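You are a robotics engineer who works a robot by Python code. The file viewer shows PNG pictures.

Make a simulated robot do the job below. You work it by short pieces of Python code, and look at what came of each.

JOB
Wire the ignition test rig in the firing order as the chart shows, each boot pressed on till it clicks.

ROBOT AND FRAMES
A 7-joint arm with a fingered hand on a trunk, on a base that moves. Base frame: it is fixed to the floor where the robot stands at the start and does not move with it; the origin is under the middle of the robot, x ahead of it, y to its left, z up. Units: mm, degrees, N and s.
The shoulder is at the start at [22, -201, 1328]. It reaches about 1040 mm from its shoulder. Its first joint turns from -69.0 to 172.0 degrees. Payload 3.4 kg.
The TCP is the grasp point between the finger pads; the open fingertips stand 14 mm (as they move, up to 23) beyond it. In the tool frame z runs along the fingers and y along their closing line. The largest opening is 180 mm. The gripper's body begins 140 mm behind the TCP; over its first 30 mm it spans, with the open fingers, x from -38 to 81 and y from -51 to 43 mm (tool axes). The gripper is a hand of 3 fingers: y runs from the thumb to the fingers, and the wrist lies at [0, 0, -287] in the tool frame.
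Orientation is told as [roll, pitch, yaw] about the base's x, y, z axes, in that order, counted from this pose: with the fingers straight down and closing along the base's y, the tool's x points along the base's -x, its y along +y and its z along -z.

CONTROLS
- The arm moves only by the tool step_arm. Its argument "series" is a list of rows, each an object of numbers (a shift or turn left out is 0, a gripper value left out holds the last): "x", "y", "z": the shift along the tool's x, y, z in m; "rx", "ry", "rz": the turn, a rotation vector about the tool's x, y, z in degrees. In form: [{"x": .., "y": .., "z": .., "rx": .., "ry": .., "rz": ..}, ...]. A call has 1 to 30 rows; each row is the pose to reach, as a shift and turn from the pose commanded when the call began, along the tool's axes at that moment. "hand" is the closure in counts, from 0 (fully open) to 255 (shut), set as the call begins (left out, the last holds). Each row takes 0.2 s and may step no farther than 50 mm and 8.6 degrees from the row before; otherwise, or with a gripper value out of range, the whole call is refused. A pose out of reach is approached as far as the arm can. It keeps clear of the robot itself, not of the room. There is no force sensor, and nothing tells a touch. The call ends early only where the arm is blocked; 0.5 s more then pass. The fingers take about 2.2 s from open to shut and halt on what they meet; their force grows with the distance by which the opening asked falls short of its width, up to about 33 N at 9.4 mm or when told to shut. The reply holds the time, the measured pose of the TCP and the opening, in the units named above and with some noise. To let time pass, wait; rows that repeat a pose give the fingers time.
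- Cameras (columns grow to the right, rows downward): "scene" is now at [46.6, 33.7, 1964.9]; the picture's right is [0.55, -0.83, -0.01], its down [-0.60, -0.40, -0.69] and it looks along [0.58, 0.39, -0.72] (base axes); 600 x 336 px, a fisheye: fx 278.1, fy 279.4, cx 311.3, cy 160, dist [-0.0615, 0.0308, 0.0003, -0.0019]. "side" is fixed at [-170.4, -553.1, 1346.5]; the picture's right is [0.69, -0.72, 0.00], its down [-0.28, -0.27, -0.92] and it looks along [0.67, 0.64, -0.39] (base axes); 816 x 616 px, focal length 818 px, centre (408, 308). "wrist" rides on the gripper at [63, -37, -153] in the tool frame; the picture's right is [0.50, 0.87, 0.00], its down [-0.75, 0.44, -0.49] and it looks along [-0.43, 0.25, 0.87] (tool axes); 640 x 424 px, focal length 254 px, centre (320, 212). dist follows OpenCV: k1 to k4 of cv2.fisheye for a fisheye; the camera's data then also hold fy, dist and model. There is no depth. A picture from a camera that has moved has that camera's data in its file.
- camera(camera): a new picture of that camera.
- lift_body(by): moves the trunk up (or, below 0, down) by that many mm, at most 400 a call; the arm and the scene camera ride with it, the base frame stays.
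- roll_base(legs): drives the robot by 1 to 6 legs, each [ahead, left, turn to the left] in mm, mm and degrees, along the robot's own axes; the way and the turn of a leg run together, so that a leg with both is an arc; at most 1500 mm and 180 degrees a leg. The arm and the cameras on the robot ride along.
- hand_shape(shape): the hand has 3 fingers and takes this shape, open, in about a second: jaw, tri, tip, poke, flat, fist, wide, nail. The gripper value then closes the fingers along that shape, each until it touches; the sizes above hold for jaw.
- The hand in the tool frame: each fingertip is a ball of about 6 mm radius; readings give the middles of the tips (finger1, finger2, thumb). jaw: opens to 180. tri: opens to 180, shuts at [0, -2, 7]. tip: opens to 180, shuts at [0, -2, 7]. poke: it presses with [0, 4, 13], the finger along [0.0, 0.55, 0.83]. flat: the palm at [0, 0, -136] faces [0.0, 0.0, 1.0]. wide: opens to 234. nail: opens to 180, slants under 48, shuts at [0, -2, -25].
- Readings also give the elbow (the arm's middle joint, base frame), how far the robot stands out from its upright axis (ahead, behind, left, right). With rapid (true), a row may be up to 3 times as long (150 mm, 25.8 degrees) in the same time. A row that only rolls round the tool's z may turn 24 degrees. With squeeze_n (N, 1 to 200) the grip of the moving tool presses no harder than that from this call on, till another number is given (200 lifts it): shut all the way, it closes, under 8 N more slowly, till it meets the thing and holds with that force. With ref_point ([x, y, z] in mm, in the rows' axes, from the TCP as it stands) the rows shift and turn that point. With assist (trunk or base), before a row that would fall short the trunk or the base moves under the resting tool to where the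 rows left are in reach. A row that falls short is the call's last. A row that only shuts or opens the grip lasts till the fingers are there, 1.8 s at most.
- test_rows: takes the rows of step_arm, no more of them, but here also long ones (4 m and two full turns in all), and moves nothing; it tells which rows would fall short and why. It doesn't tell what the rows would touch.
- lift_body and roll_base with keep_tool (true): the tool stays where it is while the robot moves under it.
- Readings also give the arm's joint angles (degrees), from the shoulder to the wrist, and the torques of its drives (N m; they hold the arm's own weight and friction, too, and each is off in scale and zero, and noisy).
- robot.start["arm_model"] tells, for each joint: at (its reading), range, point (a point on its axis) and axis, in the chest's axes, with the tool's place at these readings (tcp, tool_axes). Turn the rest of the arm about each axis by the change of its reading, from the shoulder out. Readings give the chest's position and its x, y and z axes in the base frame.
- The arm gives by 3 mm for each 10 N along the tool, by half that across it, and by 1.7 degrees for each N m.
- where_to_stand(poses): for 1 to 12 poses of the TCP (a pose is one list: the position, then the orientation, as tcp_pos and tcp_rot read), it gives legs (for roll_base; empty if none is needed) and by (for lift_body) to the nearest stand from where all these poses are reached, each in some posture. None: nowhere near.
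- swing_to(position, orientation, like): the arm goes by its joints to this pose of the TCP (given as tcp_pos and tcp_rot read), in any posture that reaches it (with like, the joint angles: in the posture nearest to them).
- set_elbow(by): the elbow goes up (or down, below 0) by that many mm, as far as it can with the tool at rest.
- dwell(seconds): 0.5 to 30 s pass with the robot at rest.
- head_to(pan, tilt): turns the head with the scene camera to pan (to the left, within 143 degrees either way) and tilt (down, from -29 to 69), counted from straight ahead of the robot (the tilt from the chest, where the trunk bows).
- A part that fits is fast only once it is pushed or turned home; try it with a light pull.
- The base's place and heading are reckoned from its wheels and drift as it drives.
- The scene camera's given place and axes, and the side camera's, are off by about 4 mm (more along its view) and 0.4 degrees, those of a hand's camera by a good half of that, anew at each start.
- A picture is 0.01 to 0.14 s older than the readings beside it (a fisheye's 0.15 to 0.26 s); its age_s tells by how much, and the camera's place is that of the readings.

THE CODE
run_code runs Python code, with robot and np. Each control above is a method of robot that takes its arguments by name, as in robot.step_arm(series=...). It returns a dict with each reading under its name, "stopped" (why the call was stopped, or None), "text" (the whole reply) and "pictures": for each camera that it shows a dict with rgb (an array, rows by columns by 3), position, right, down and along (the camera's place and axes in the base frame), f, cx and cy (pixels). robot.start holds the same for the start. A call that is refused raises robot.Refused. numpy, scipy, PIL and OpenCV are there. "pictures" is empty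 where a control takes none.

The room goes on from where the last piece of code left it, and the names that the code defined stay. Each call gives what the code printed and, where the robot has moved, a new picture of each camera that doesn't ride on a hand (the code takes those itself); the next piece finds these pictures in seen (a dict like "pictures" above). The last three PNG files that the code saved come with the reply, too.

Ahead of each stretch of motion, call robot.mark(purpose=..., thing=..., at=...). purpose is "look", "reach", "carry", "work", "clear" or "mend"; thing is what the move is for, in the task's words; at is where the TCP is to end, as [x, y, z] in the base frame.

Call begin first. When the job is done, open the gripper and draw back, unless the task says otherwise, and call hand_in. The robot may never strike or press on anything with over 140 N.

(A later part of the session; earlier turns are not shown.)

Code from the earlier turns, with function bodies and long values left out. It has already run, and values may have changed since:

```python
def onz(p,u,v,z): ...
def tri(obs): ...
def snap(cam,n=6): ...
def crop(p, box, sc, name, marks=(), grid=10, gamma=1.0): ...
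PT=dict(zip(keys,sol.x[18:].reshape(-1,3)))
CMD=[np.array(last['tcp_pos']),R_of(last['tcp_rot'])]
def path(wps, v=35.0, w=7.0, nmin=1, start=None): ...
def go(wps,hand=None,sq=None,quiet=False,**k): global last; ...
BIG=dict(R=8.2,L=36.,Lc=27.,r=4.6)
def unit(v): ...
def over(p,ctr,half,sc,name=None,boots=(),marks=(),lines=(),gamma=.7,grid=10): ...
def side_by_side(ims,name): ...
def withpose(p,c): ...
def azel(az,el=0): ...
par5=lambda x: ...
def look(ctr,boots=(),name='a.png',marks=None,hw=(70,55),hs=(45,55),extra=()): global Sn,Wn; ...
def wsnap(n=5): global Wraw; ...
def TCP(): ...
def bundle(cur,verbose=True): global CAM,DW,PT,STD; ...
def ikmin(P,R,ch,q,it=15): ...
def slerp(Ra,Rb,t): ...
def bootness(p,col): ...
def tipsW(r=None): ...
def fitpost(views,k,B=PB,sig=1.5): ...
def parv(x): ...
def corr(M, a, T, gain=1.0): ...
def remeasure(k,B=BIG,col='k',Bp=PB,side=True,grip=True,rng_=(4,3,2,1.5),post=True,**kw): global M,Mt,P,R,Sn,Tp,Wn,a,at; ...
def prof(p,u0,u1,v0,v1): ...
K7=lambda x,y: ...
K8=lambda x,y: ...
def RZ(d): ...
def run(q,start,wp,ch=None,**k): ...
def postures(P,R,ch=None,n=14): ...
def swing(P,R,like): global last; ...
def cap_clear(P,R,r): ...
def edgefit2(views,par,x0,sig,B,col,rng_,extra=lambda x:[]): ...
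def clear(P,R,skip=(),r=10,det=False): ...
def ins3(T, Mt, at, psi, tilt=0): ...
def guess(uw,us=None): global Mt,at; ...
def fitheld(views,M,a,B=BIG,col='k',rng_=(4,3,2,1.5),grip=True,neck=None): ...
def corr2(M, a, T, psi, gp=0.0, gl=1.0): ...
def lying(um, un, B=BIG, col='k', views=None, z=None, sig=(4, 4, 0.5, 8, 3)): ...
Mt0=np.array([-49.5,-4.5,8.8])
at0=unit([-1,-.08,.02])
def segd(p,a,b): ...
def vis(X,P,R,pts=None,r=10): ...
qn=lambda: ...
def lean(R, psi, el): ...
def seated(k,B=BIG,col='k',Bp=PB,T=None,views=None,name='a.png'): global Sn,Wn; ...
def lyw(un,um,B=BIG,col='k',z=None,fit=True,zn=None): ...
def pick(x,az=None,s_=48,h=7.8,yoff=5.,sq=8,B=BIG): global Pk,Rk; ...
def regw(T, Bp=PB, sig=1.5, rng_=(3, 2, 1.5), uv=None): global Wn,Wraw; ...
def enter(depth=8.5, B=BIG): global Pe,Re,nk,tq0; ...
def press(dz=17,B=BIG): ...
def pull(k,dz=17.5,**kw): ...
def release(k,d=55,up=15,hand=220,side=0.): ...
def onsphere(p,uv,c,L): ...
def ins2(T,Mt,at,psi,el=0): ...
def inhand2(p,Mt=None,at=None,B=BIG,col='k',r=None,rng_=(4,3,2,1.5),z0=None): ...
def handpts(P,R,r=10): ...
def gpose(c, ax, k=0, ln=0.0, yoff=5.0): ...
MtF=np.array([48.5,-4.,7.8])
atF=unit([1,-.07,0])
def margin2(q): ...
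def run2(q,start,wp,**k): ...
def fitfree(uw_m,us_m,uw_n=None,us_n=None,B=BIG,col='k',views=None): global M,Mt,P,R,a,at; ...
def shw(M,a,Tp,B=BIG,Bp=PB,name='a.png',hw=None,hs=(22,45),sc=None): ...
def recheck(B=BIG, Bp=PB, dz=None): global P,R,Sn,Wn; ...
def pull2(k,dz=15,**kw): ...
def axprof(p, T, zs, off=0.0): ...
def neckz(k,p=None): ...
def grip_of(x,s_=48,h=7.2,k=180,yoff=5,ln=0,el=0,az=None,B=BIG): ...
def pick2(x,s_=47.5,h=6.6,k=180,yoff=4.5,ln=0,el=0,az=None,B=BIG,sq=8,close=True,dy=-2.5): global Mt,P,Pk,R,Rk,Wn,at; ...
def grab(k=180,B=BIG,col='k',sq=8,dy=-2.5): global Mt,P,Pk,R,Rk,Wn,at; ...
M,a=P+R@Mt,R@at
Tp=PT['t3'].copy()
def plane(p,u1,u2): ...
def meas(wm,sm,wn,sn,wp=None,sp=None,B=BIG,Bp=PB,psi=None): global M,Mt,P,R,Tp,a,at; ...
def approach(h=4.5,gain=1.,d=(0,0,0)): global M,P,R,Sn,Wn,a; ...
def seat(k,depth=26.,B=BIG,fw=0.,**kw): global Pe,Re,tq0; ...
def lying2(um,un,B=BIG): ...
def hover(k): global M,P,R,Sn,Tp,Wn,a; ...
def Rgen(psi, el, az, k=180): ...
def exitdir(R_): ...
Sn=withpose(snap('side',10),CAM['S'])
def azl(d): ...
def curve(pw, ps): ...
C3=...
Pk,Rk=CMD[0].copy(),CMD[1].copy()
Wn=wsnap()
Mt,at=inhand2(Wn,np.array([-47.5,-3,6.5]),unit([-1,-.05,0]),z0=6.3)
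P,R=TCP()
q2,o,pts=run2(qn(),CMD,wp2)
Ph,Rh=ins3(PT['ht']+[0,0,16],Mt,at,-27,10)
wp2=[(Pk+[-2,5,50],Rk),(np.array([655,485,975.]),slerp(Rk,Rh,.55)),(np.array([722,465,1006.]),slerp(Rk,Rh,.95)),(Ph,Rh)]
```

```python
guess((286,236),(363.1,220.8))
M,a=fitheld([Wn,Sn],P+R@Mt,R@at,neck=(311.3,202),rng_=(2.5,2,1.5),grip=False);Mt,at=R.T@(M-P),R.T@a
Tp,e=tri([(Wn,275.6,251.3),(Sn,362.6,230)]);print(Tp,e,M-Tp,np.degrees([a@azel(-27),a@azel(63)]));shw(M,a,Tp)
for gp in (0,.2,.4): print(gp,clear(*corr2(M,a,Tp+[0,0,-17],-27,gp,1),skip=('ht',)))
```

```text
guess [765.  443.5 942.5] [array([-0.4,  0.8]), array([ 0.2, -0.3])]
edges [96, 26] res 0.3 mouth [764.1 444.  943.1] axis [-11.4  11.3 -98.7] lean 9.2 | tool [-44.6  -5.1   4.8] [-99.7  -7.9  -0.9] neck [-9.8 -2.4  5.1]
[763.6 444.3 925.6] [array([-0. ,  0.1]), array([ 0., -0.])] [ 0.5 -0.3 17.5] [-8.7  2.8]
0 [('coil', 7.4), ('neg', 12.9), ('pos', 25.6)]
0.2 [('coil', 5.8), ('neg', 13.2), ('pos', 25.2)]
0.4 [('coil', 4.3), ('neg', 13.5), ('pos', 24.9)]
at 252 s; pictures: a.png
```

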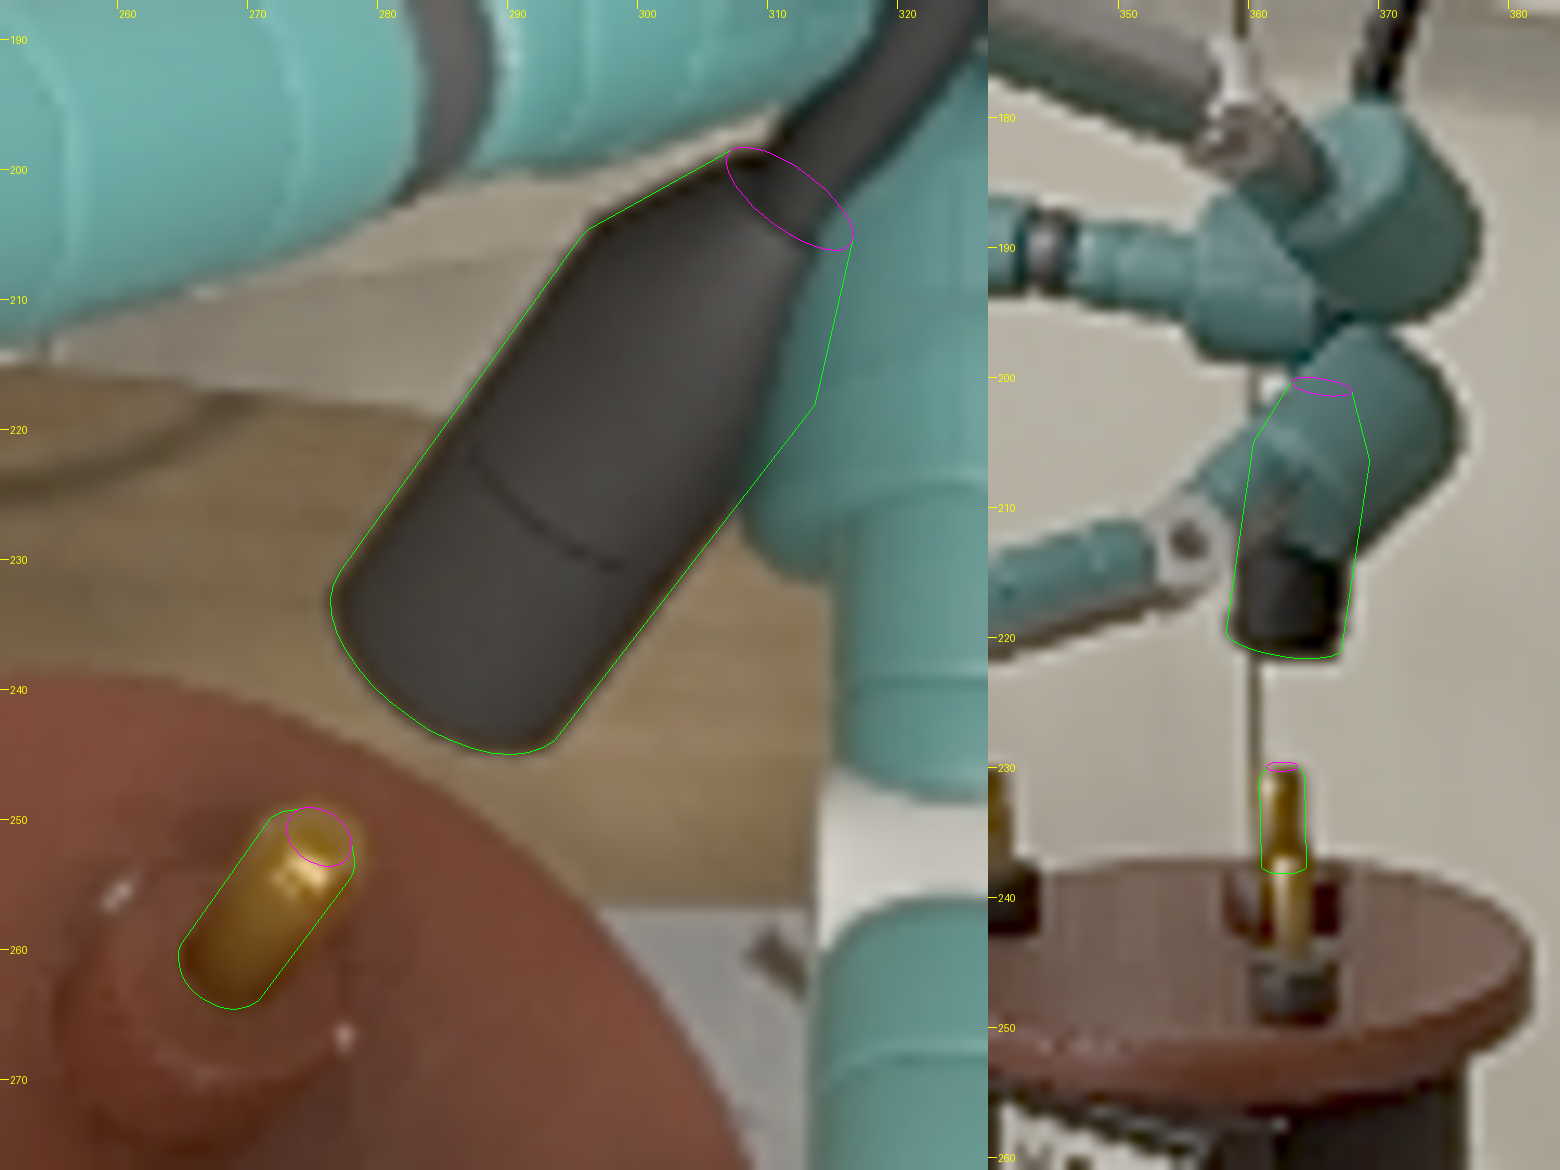

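```python
Pp,Rp=corr2(M,a,Tp+[0,0,4.5],-27,0,1);go([(Pp,Rp)],nmin=3)
T_=Tp.copy();hover('ht');Tp=T_;shw(M,a,Tp)
```

```text
t 253.0 n 3 tcp [763.7, 445.0, 975.4] err [-0.2  1.   0.4] [ 0.1  0.  -0.1] w 0.0 tips [[6.3, 6.0, 7.5], [-6.0, 5.1, 8.7], [0.3, -7.2, 7.7]] q [  75.   -6. -130.   69.   16.  -99. -141.]
at 253 s; pictures: scene, side, a.png
```

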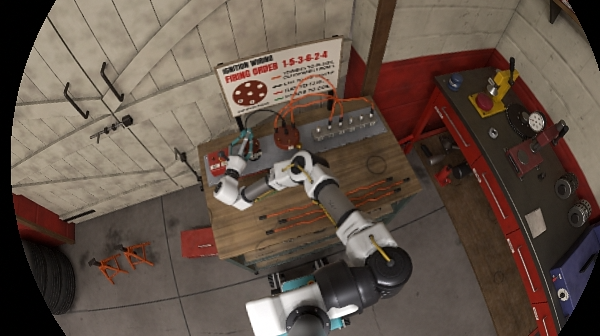

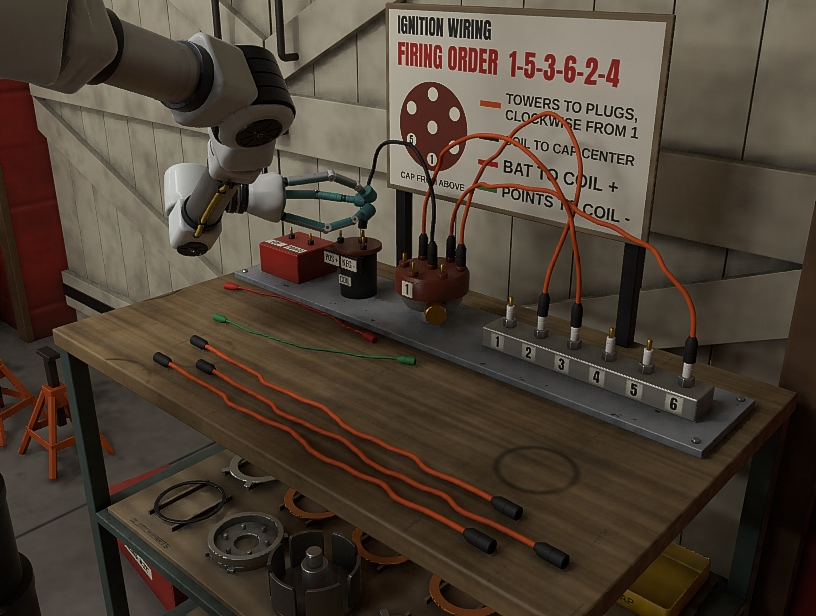

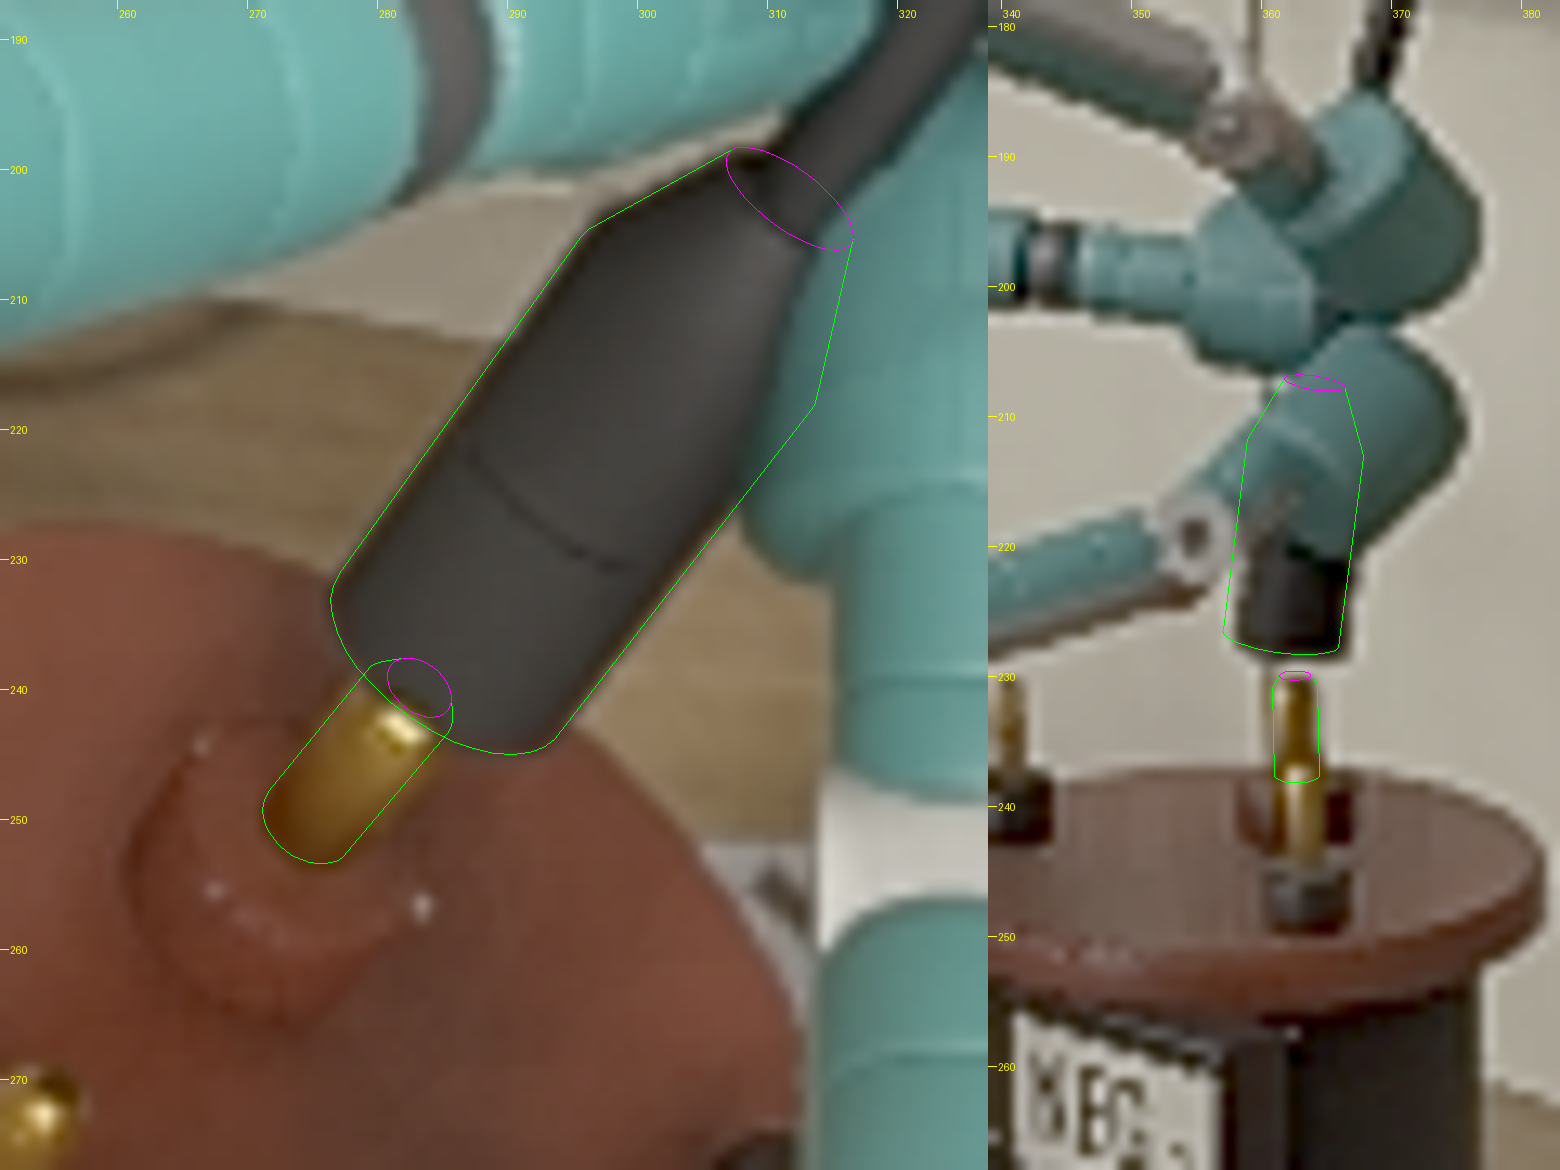

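```python
M=Tp+[-.6,.4,4.4]
seat('the coil tower',depth=24.5)
```

```text
t 255.1 n 9 tcp [759.5, 446.5, 951.9] err [-0.2  0.5  5.8] [ 0.1 -0.7 -0.2] w 0.0 tips [[3.0, 4.4, 7.1], [-1.8, 5.8, 7.2], [0.3, -7.8, 8.0]] q [  70.   -7. -129.   64.   12.  -98. -141.]
mouth by hand - post [ -4.3   1.8 -17.9] actual-cmd [-0.1 -2.1  6.8] dtorq [-9.7 -0.9 -2.4  2.7  2.6  2.8 -0.1]
at 255 s; pictures: scene, side, a.png
```

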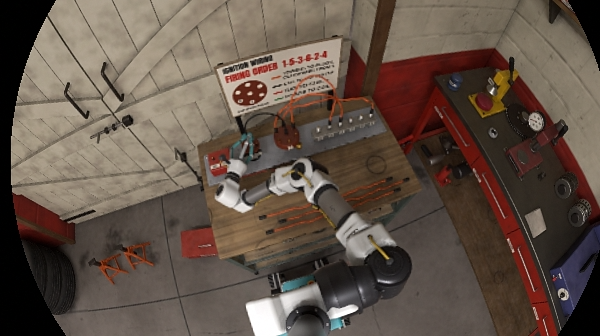

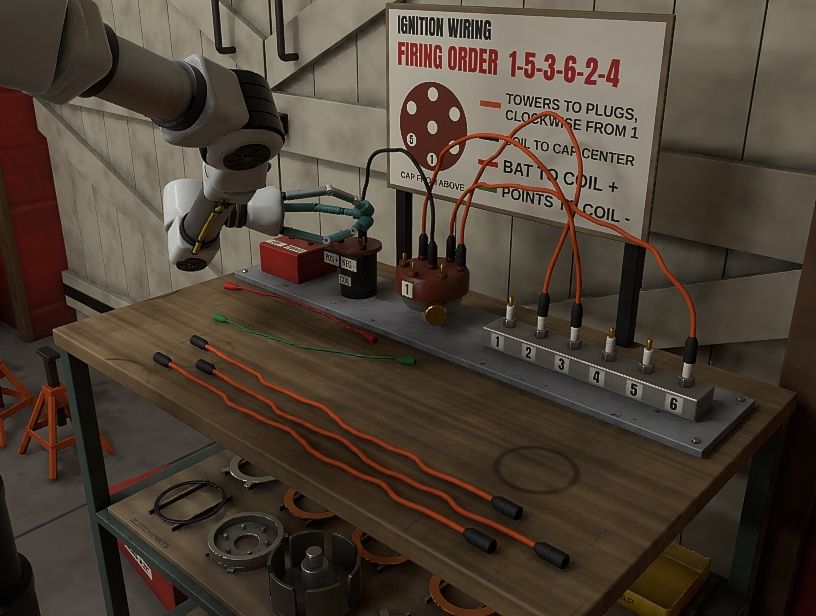

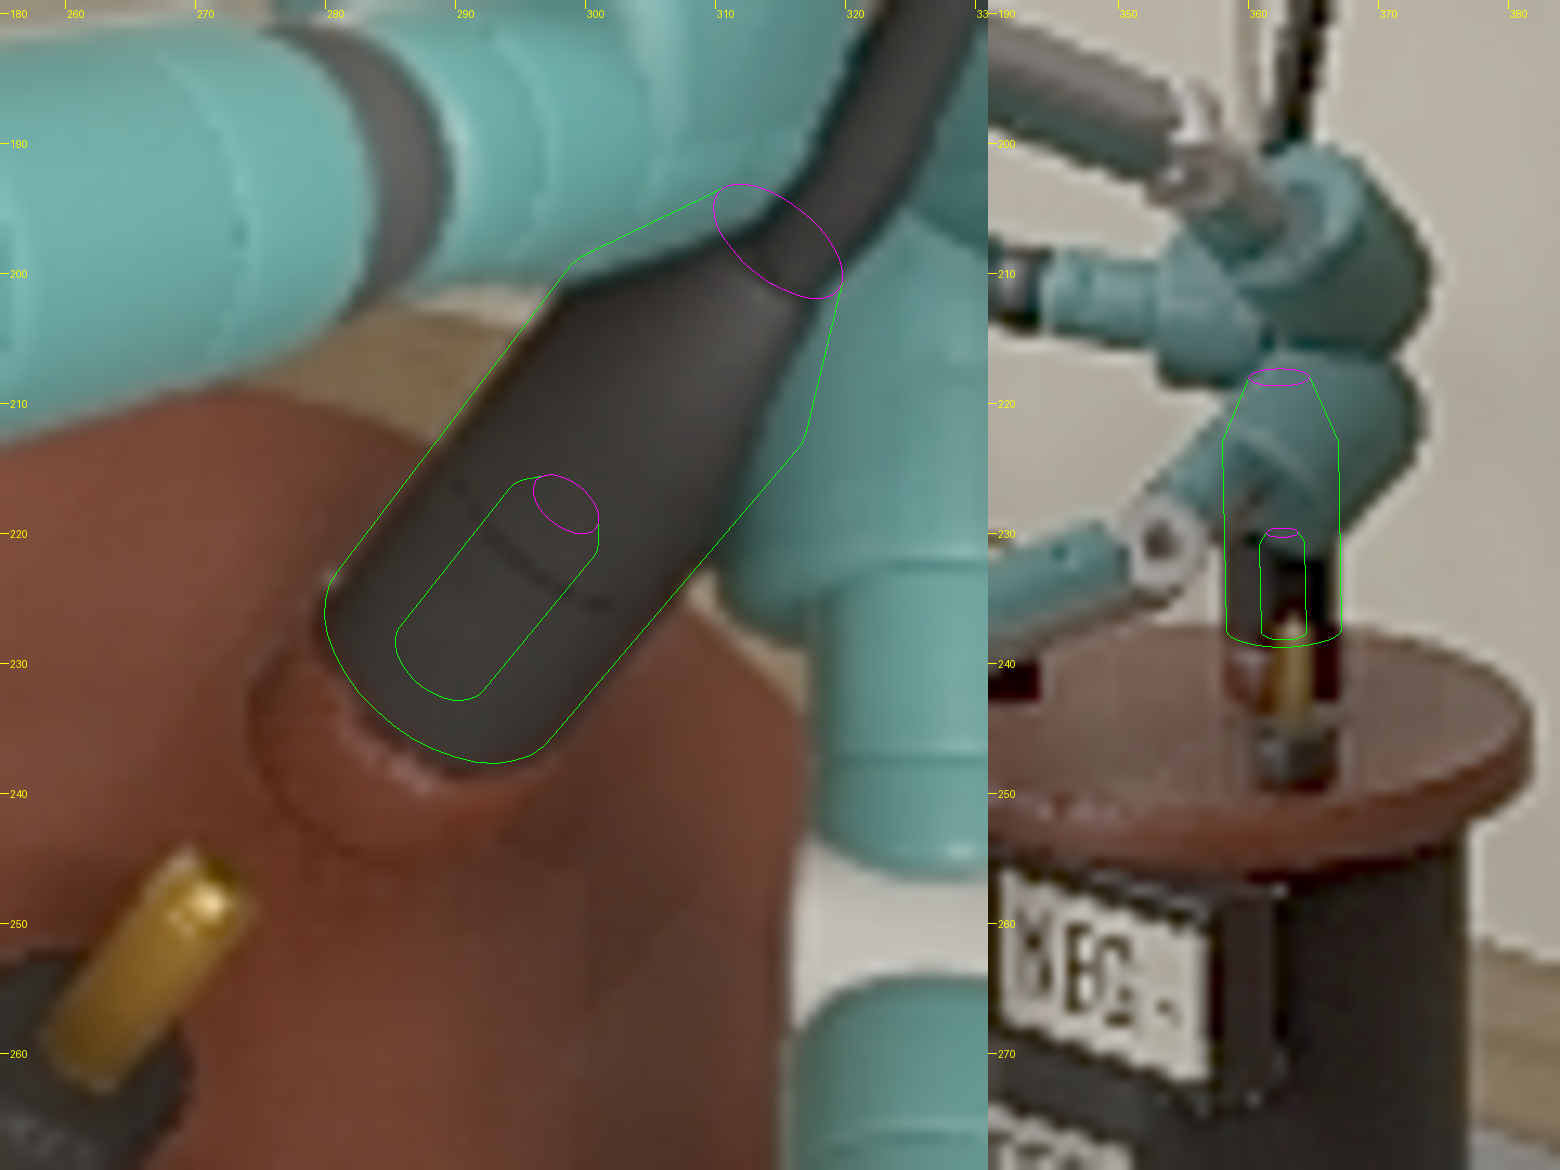

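```python
pull2('the coil tower',15)
```

```text
t 256.3 n 4 tcp [760.6, 445.8, 957.6] err [ 0.9 -0.2 -3.5] [0.2 0.2 0.1] w 0.0 tips [[3.0, 4.4, 7.1], [-3.5, 5.1, 7.2], [-0.4, -8.0, 8.2]] q [  71.   -6. -128.   67.   12.  -99. -142.]
mouth by hand - post [ -5.3   2.5 -12.4] actual-cmd [-0.4 -1.5 -2.7] dtorq [ 4.7 -0.9 -0.  -1.2 -1.6 -1.5 -0.1]
at 256 s; pictures: scene, side, a.png
```

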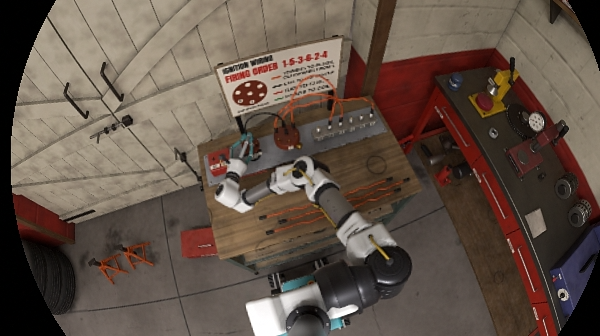

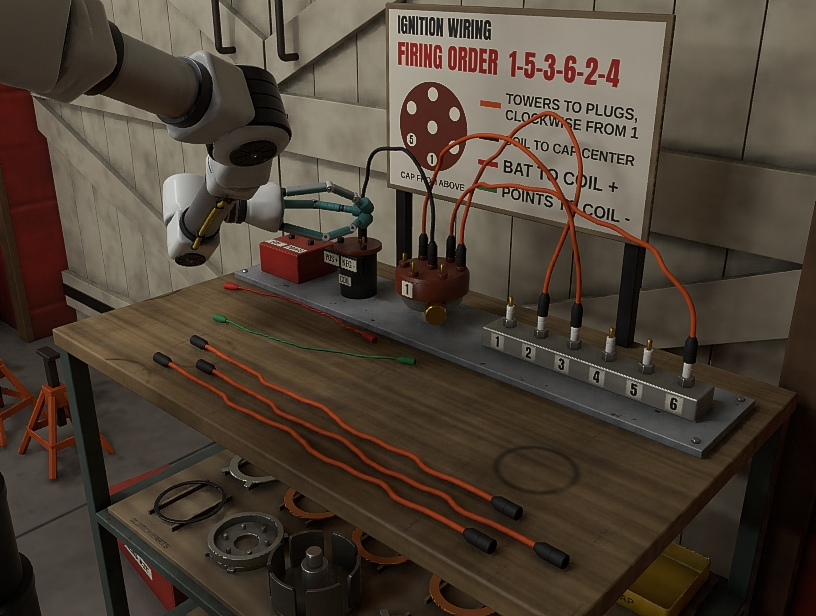

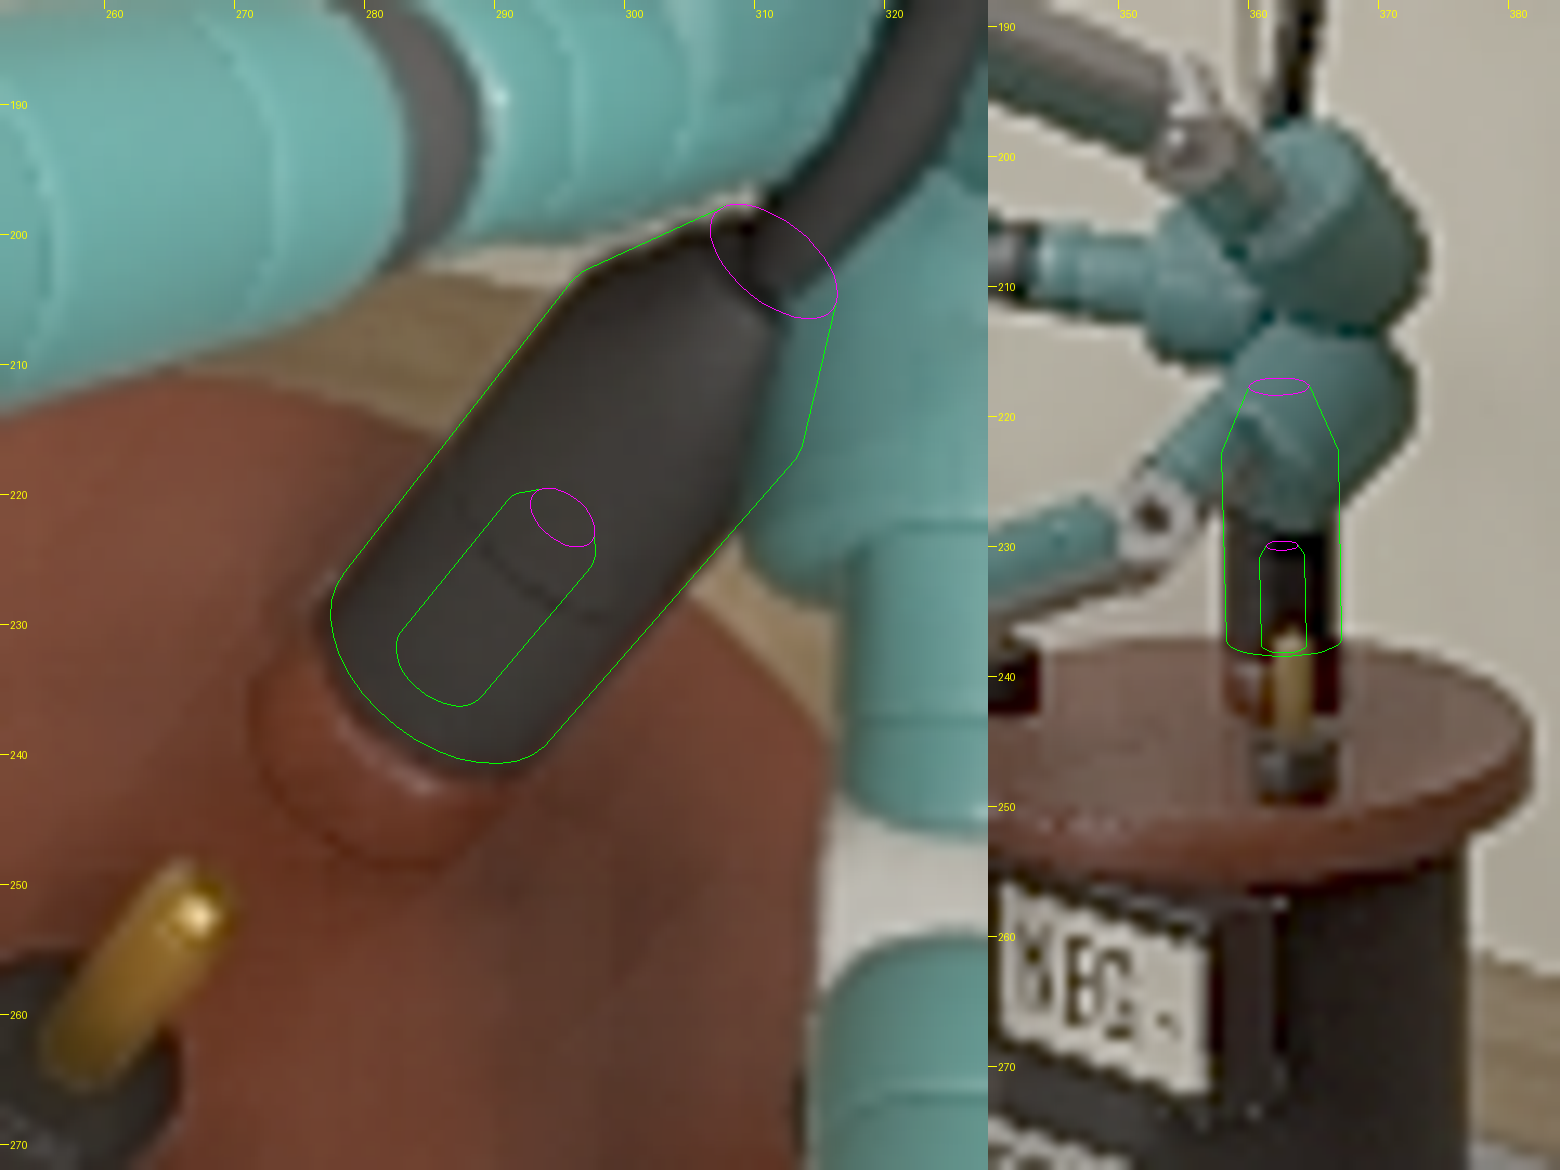

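```python
release('ht',d=55,up=18)
Sn=withpose(snap('side',10),CAM['S'])
side_by_side([over(Sn,PT['ht']+[0,0,3],(25,30),14,gamma=.5,marks=[PT['ht']]),crop(Sn,[145,325,225,385],14,None,gamma=.7,grid=5)],'a.png')
for psi in range(-50,11,10):
    print(psi,[clear(*ins3(PT['t4']+[0,0,-17],m_,a_,psi,5),skip=('t4',),r=17)[:2] for m_,a_ in ((Mt0,at0),(MtF,atF))])
```

```text
t 257.8 n 3 tcp [759.7, 446.8, 960.3] err [-0.   0.8  0.7] [0.2 0.1 0.1] w 26.2 tips [[16.8, 9.9, 7.1], [-17.1, 10.7, 7.1], [-0.1, -18.5, 7.0]] q [  71.   -6. -128.   66.   12.  -99. -142.]
t 259.1 n 4 tcp [712.1, 470.7, 987.4] err [0.9 0.  0.5] [ 0.2  0.  -0. ] w 26.2 tips [[16.8, 9.9, 7.1], [-17.1, 10.7, 7.1], [-0.1, -18.5, 7.0]] q [  72.   -6. -125.   76.   12. -108. -143.]
-50 [[('tc', 6.4), ('cap', 16.4)], [('cap', 1.5), ('t5', 3.7)]]
-40 [[('tc', 7.9), ('cap', 19.0)], [('t1', 1.4), ('cap', 3.4)]]
-30 [[('tc', 11.2), ('cap', 21.1)], [('t1', -6.3), ('cap', 5.3)]]
-20 [[('tc', 14.8), ('cap', 22.7)], [('t1', -5.2), ('cap', 7.2)]]
-10 [[('tc', 17.6), ('cap', 23.7)], [('t1', -0.4), ('cap', 9.0)]]
0 [[('tc', 19.5), ('cap', 24.4)], [('t1', 6.6), ('cap', 10.3)]]
10 [[('tc', 20.9), ('cap', 24.7)], [('cap', 11.5), ('t1', 12.3)]]
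at 259 s; pictures: scene, side, a.png
```

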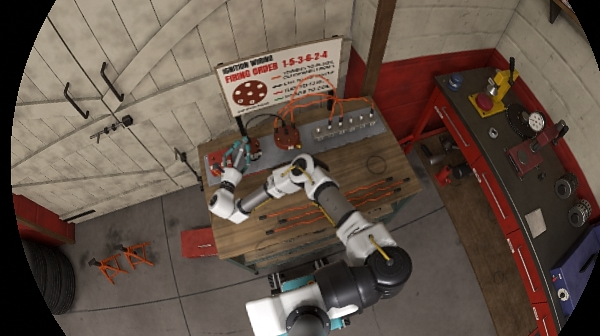

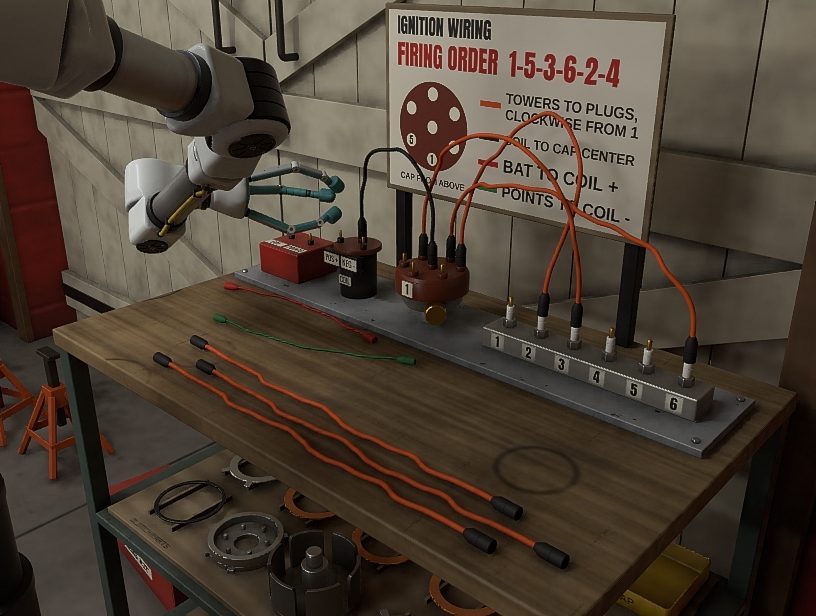

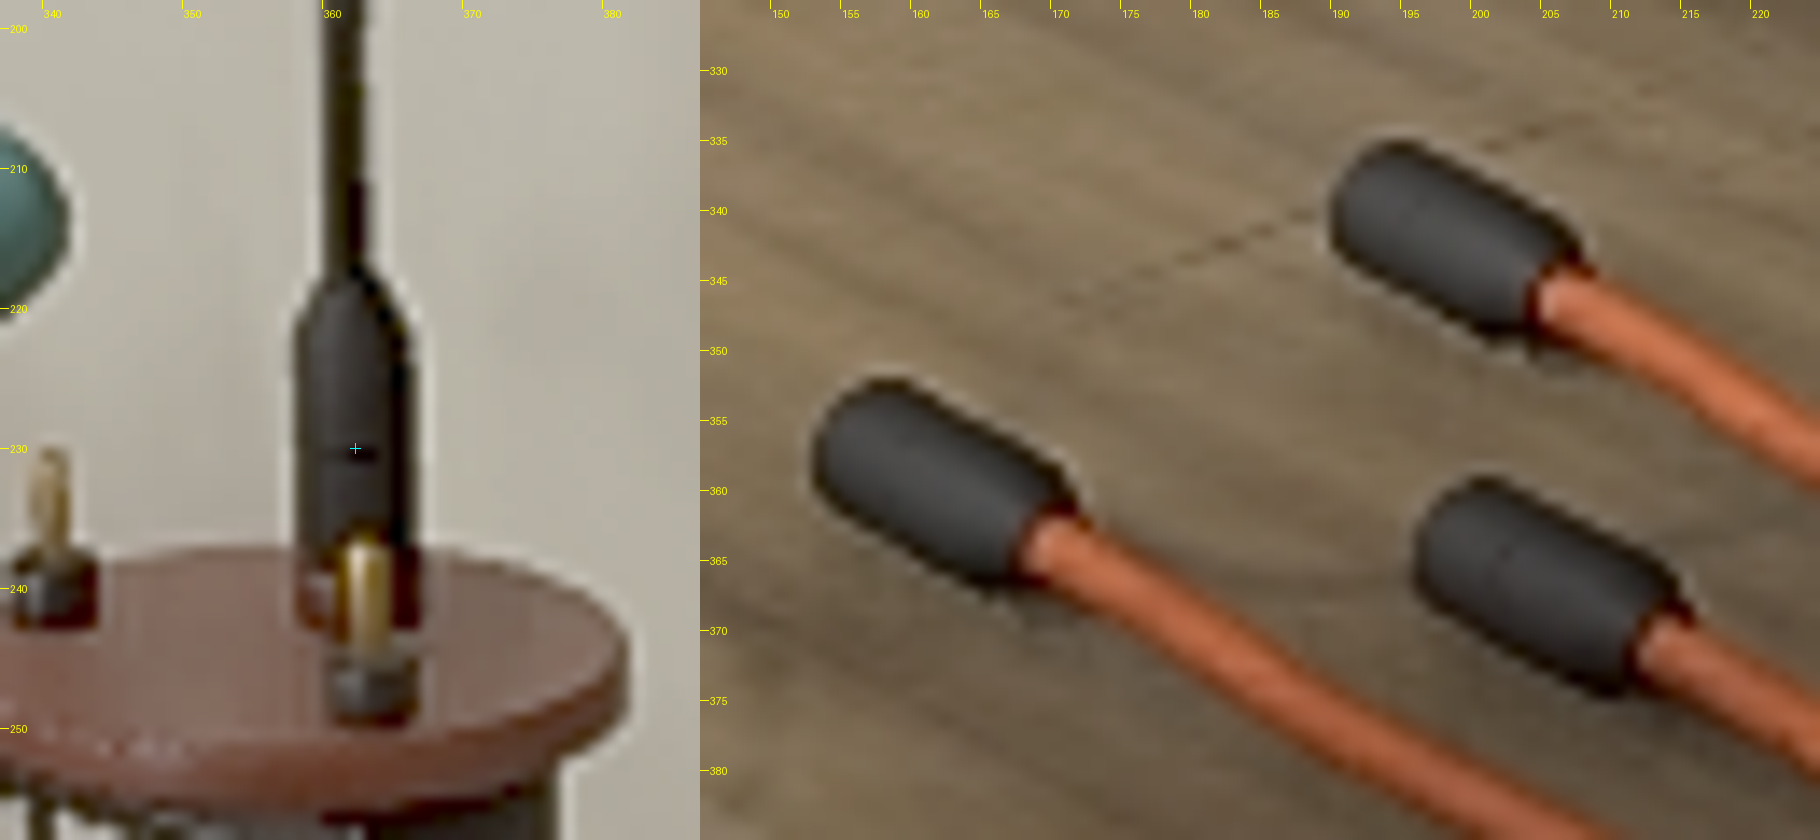

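```python
def lyingL(un,um,off=(-4,-5,0)):
    n=onz(Sn,*un,807);m=onz(Sn,*um,807);d=m-n;az=np.degrees(np.arctan2(d[1],d[0]));x=np.r_[n+azel(az)*35+off,az,0];print(n,m,x);return x
xdL=lyingL((206,345.7),(194.3,339.8))
Pk,Rk=grip_of(xdL,k=0);Pv=Pk+[0,0,28]
for ps,el,ym in ((-20,50,450),(0,50,440),(15,55,430)):
    wp1=[(np.array([590,ym,975.]),lean(slerp(CMD[1],Rk,.5),ps,el)),(Pv+[12,-5,55],Rk),(Pv,Rk)]
    q1,o,pts=run2(qn(),CMD,wp1+[(Pk,Rk)]);print(ps,el,q1.round(),o,pts[3].round(),min((clear(p,r)[0][::-1] for p,r in path(wp1))))
    Ph,Rh=ins3(PT['t4']+[0,0,14],Mt0,at0,-22,4)
    wp2=[(Pk+[3,-3,45],Rk),(np.array([545,370,945.]),lean(slerp(Rk,Rh,.35),-20,62)),(np.array([672,265,998.]),slerp(Rk,Rh,.88)),(Ph,Rh)]
    q2,o,pts=run2(q1,(Pk,Rk),wp2);print('     ',q2.round(),o,vis(PT['t4']+[0,0,8],Ph,Rh,pts),pts[3].round())
```

```text
[444.2 462.4 807. ] [443.7 494.  807. ] [439.7 492.4 807.   90.7   0. ]
-20 50 [  39.   20.  -73.  114.   44. -103. -100.] {'mg': 0, 'mx': 6, 'err': 3.0, 'q6': 103, 'ez': 1041, 'tot': 292} [ 293.  111. 1041.] (29.0, 'table')
      [  73.   29. -127.   97.  -12.  -98. -142.] {'mg': 1, 'mx': 6, 'err': 0.0, 'q6': 98, 'ez': 1045, 'tot': 291} (np.float64(16.9), 100) [ 384.   50. 1207.]
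0 50 [ 47.  23. -82. 115.  50. -97. -93.] {'mg': 7, 'mx': 7, 'err': 0.0, 'q6': 94, 'ez': 1081, 'tot': 322} [ 327.   94. 1081.] (29.0, 'table')
      [  79.   26. -135.   98.   -6.  -99. -136.] {'mg': 2, 'mx': 6, 'err': 0.0, 'q6': 98, 'ez': 1086, 'tot': 285} (np.float64(16.9), 127) [ 401.   67. 1236.]
15 55 [ 55.  24. -90. 116.  54. -91. -89.] {'mg': 7, 'mx': 7, 'err': 0.0, 'q6': 81, 'ez': 1116, 'tot': 352} [ 353.   87. 1116.] (29.0, 'table')
      [  84.   23. -142.   99.   -1.  -99. -130.] {'mg': 4, 'mx': 6, 'err': 0.0, 'q6': 92, 'ez': 1123, 'tot': 280} (np.float64(16.9), 146) [ 413.   85. 1260.]
at 259 s; pictures: none, as the robot has not moved
```

```python
robot.mark(purpose='reach',thing='orange lead for tower 4',at=Pk.round().tolist())
wp1=[(np.array([590,440,975.]),lean(slerp(CMD[1],Rk,.5),-3,50)),(Pv+[12,-5,55],Rk),(Pv,Rk)]
go(wp1,hand=218,v=42,w=8)
look(xdL[:3]-azel(xdL[3])*30,boots=[(*par5(xdL),BIG)],hw=(70,65))
```

```text
t 263.3 n 18 tcp [433.7, 444.1, 842.4] err [-1.6 -0.2  0.8] [-0.1  0.3 -0.1] w 27.0 tips [[16.8, 9.9, 7.1], [-17.1, 10.7, 7.1], [-0.1, -20.7, 7.2]] q [ 56.  23. -88. 118.  57. -94. -88.]
at 263 s; pictures: scene, side, a.png
```

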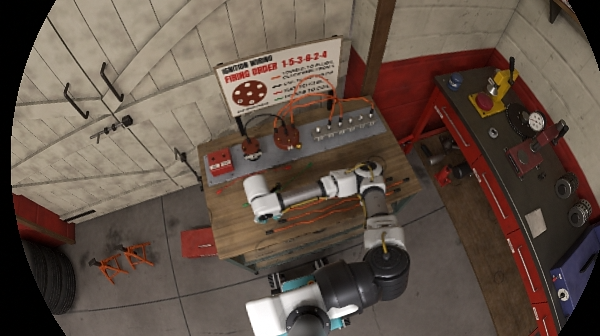

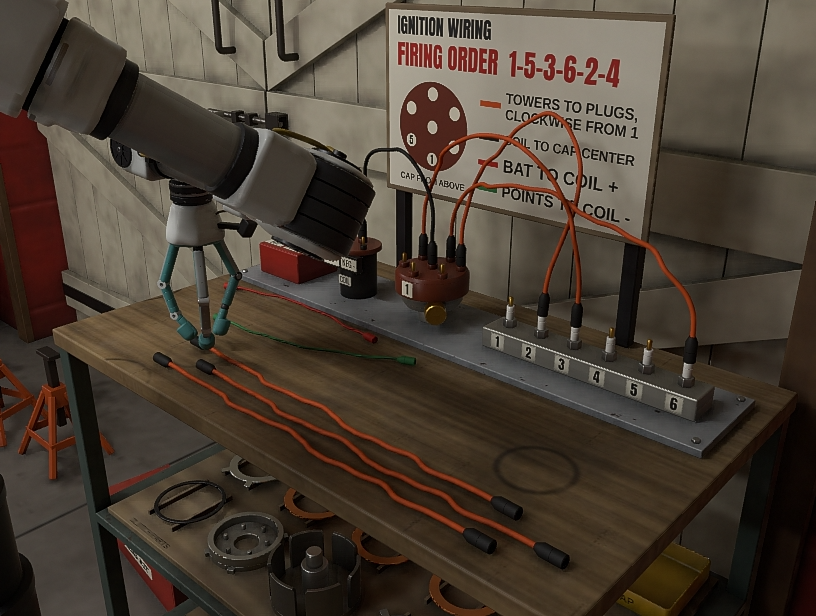

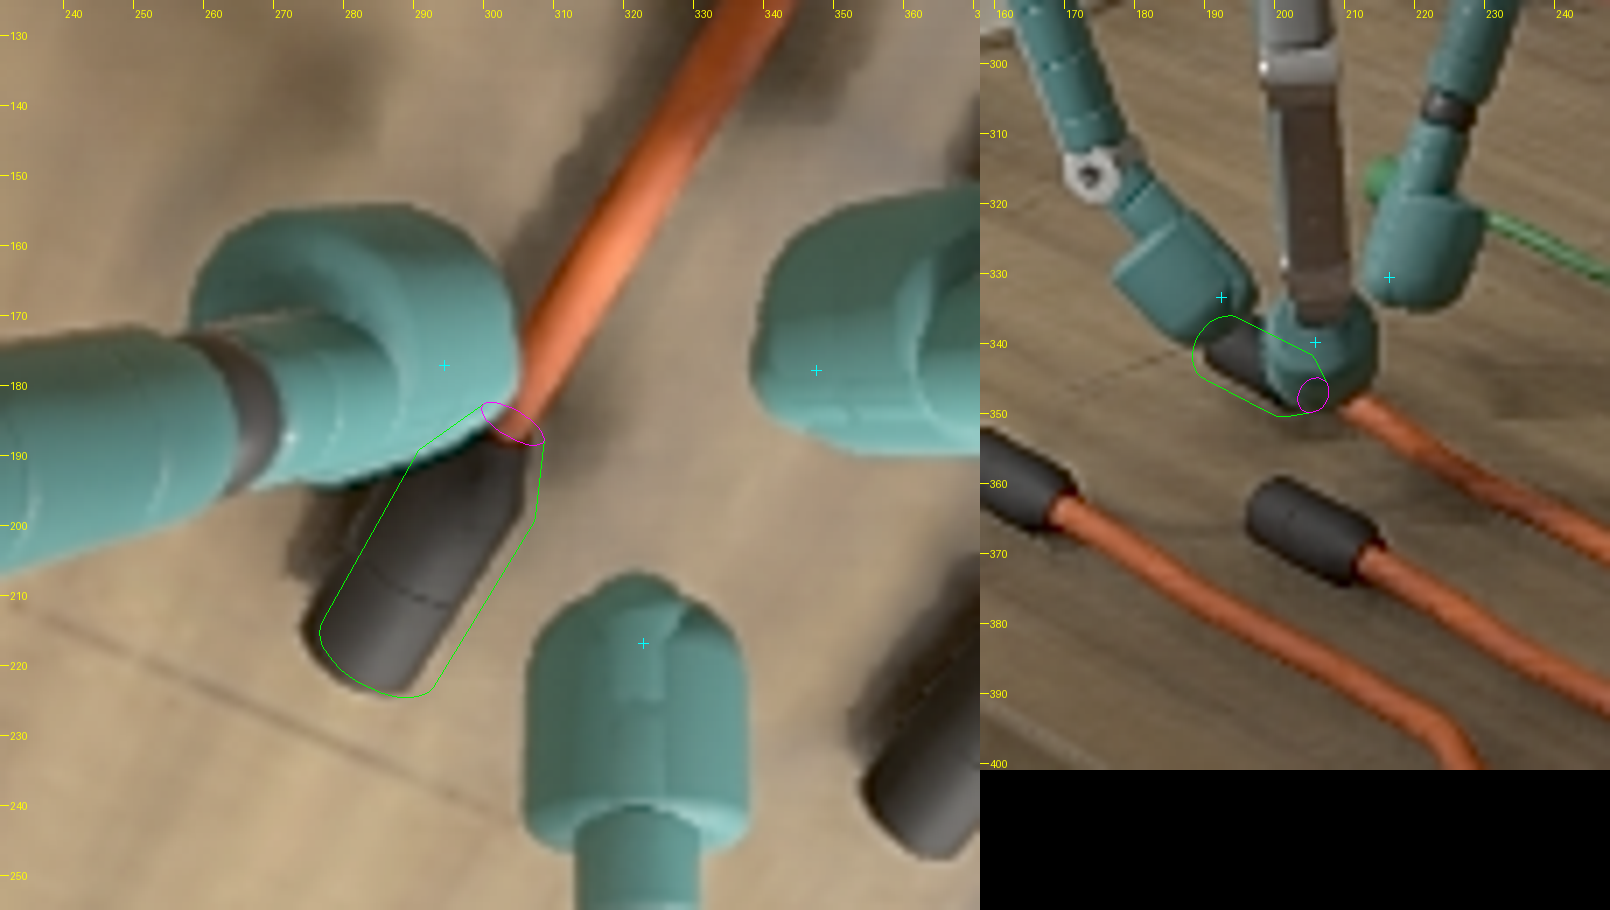

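```python
x=lyw((302.8,185.5),(282.8,217.5))
pick2(x,k=0,h=6.8,az=90)
```

```text
neck [441.2 457.9 807. ] mouth [441.8 492.4 807. ] len 34.5 az 89.0
edges [79] res 0.17 [442.  493.1 807.   89.3   0.2]
E [-2.5 -1.   1. ]
t 264.5 n 4 tcp [438.2, 447.4, 815.3] err [-1.4  0.8  2.5] [-0.1 -0.1  0. ] w 26.9 tips [[16.8, 9.9, 7.1], [-17.1, 10.7, 7.1], [-0.1, -20.7, 7.2]] q [ 55.  22. -90. 114.  54. -92. -89.]
[16.51, -2.28, 7.18, 2.4, -0.96, 0.03, -0.14]
t 266.7 n 9 tcp [442.4, 448.2, 814.5] err [0.3 1.6 1.7] [ 0.1 -0.1  0.1] w 5.6 tips [[5.9, 6.0, 7.0], [-7.9, 5.5, 7.6], [0.1, -9.7, 7.8]] q [ 55.  22. -89. 114.  54. -91. -89.]
edges [87] res 0.27 in hand: mouth [-49.3  -3.4  12.2] axis [-99.4  -2.3  10.7] at grip [ 0.  -2.3  6.8]
[-0.4 -0.1  2.9] [15.77, -1.86, 6.23, 1.53, -0.74, -0.31, -0.09]
at 267 s; pictures: scene, side, a.png
```

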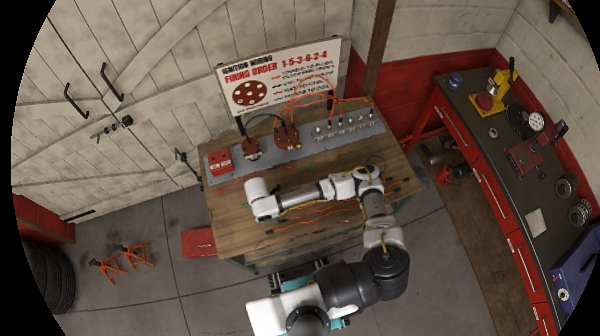

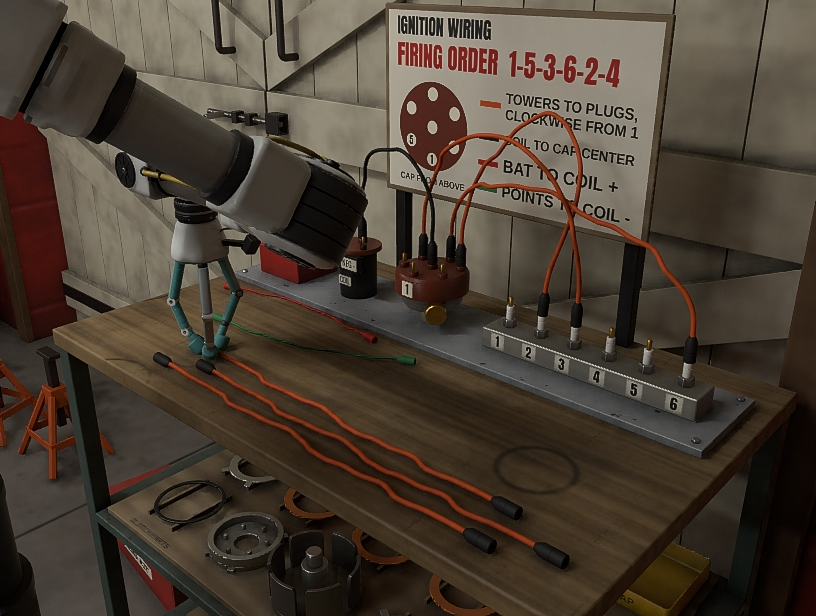

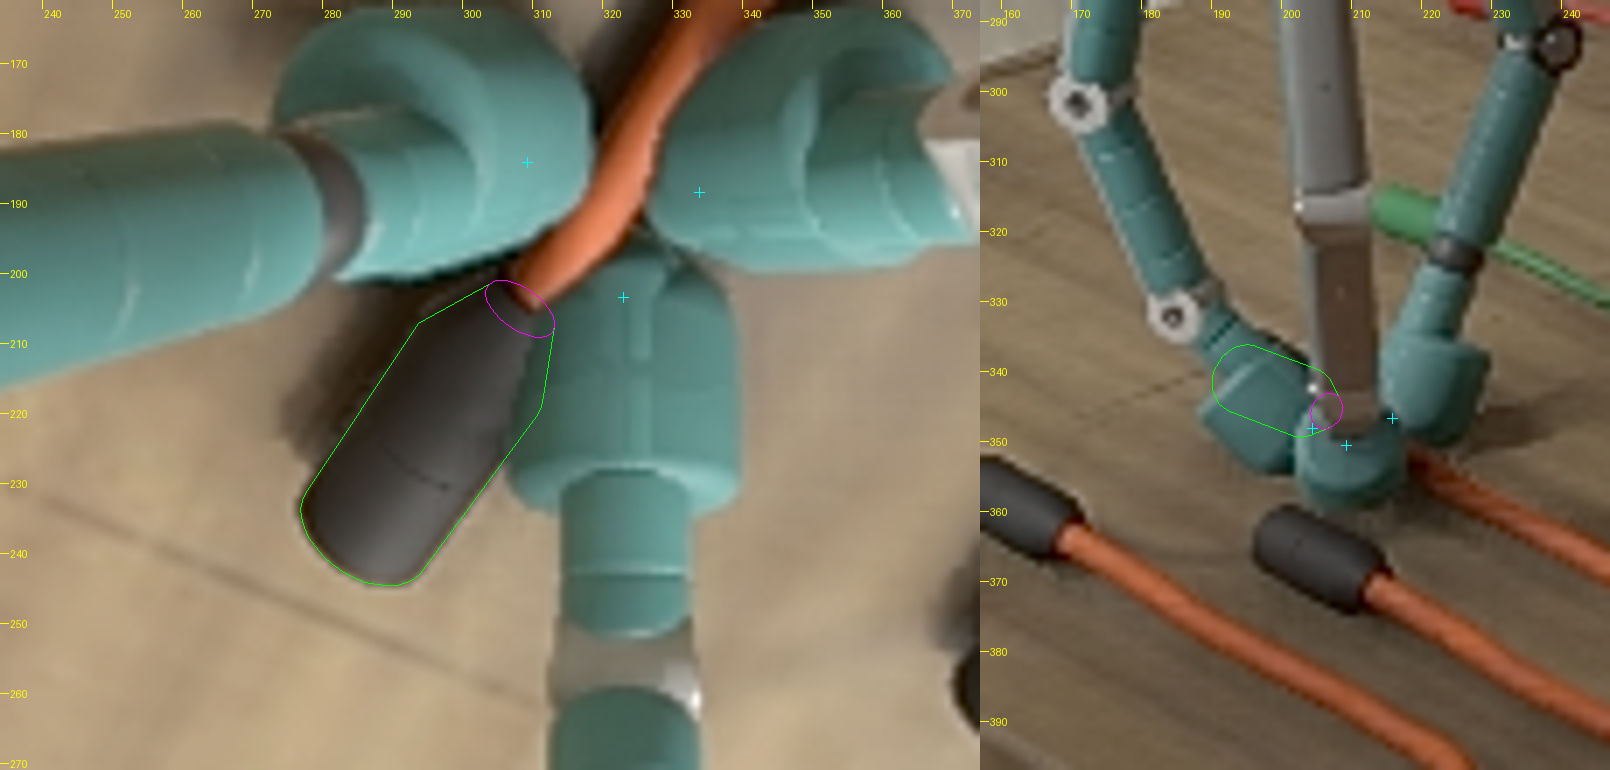

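```python
Mt=np.array([-48.3,-9.5,8.5]);at=unit([-.98,-.19,.01])
Ph,Rh=ins3(PT['t4']+[0,0,14],Mt,at,-19,3)
wp2=[(Pk+[3,-3,45],Rk),(np.array([545,365,945.]),lean(slerp(Rk,Rh,.35),0,62)),(np.array([670,262,998.]),slerp(Rk,Rh,.9)),(Ph,Rh)]
q2,o,pts=run2(qn(),CMD,wp2);print(q2.round(),o,vis(PT['t4']+[0,0,8],Ph,Rh,pts),min((clear(p,r)[0][::-1] for p,r in path(wp2)[3:])))
robot.mark(purpose='carry',thing='orange lead boot to tower 4',at=Ph.round().tolist())
if o['mg']>2: go(wp2,v=26,w=5.5);hover('t4');shw(M,a,Tp)
```

```text
[  80.   26. -138.   98.   -9.  -98. -140.] {'mg': 4, 'mx': 6, 'err': 0.0, 'q6': 90, 'ez': 1121, 'tot': 333} (np.float64(14.5), 126) (40.5, 'tc')
t 272.8 n 27 tcp [727.4, 235.2, 982.2] err [-2.  -1.3 -2.9] [ 0.1  0.2 -0.4] w 6.1 tips [[4.3, 8.0, 5.5], [-8.1, 3.8, 7.6], [0.1, -9.7, 7.8]] q [  74.   29. -129.   97.  -15.  -97. -147.]
at 275 s; pictures: scene, side, a.png
```

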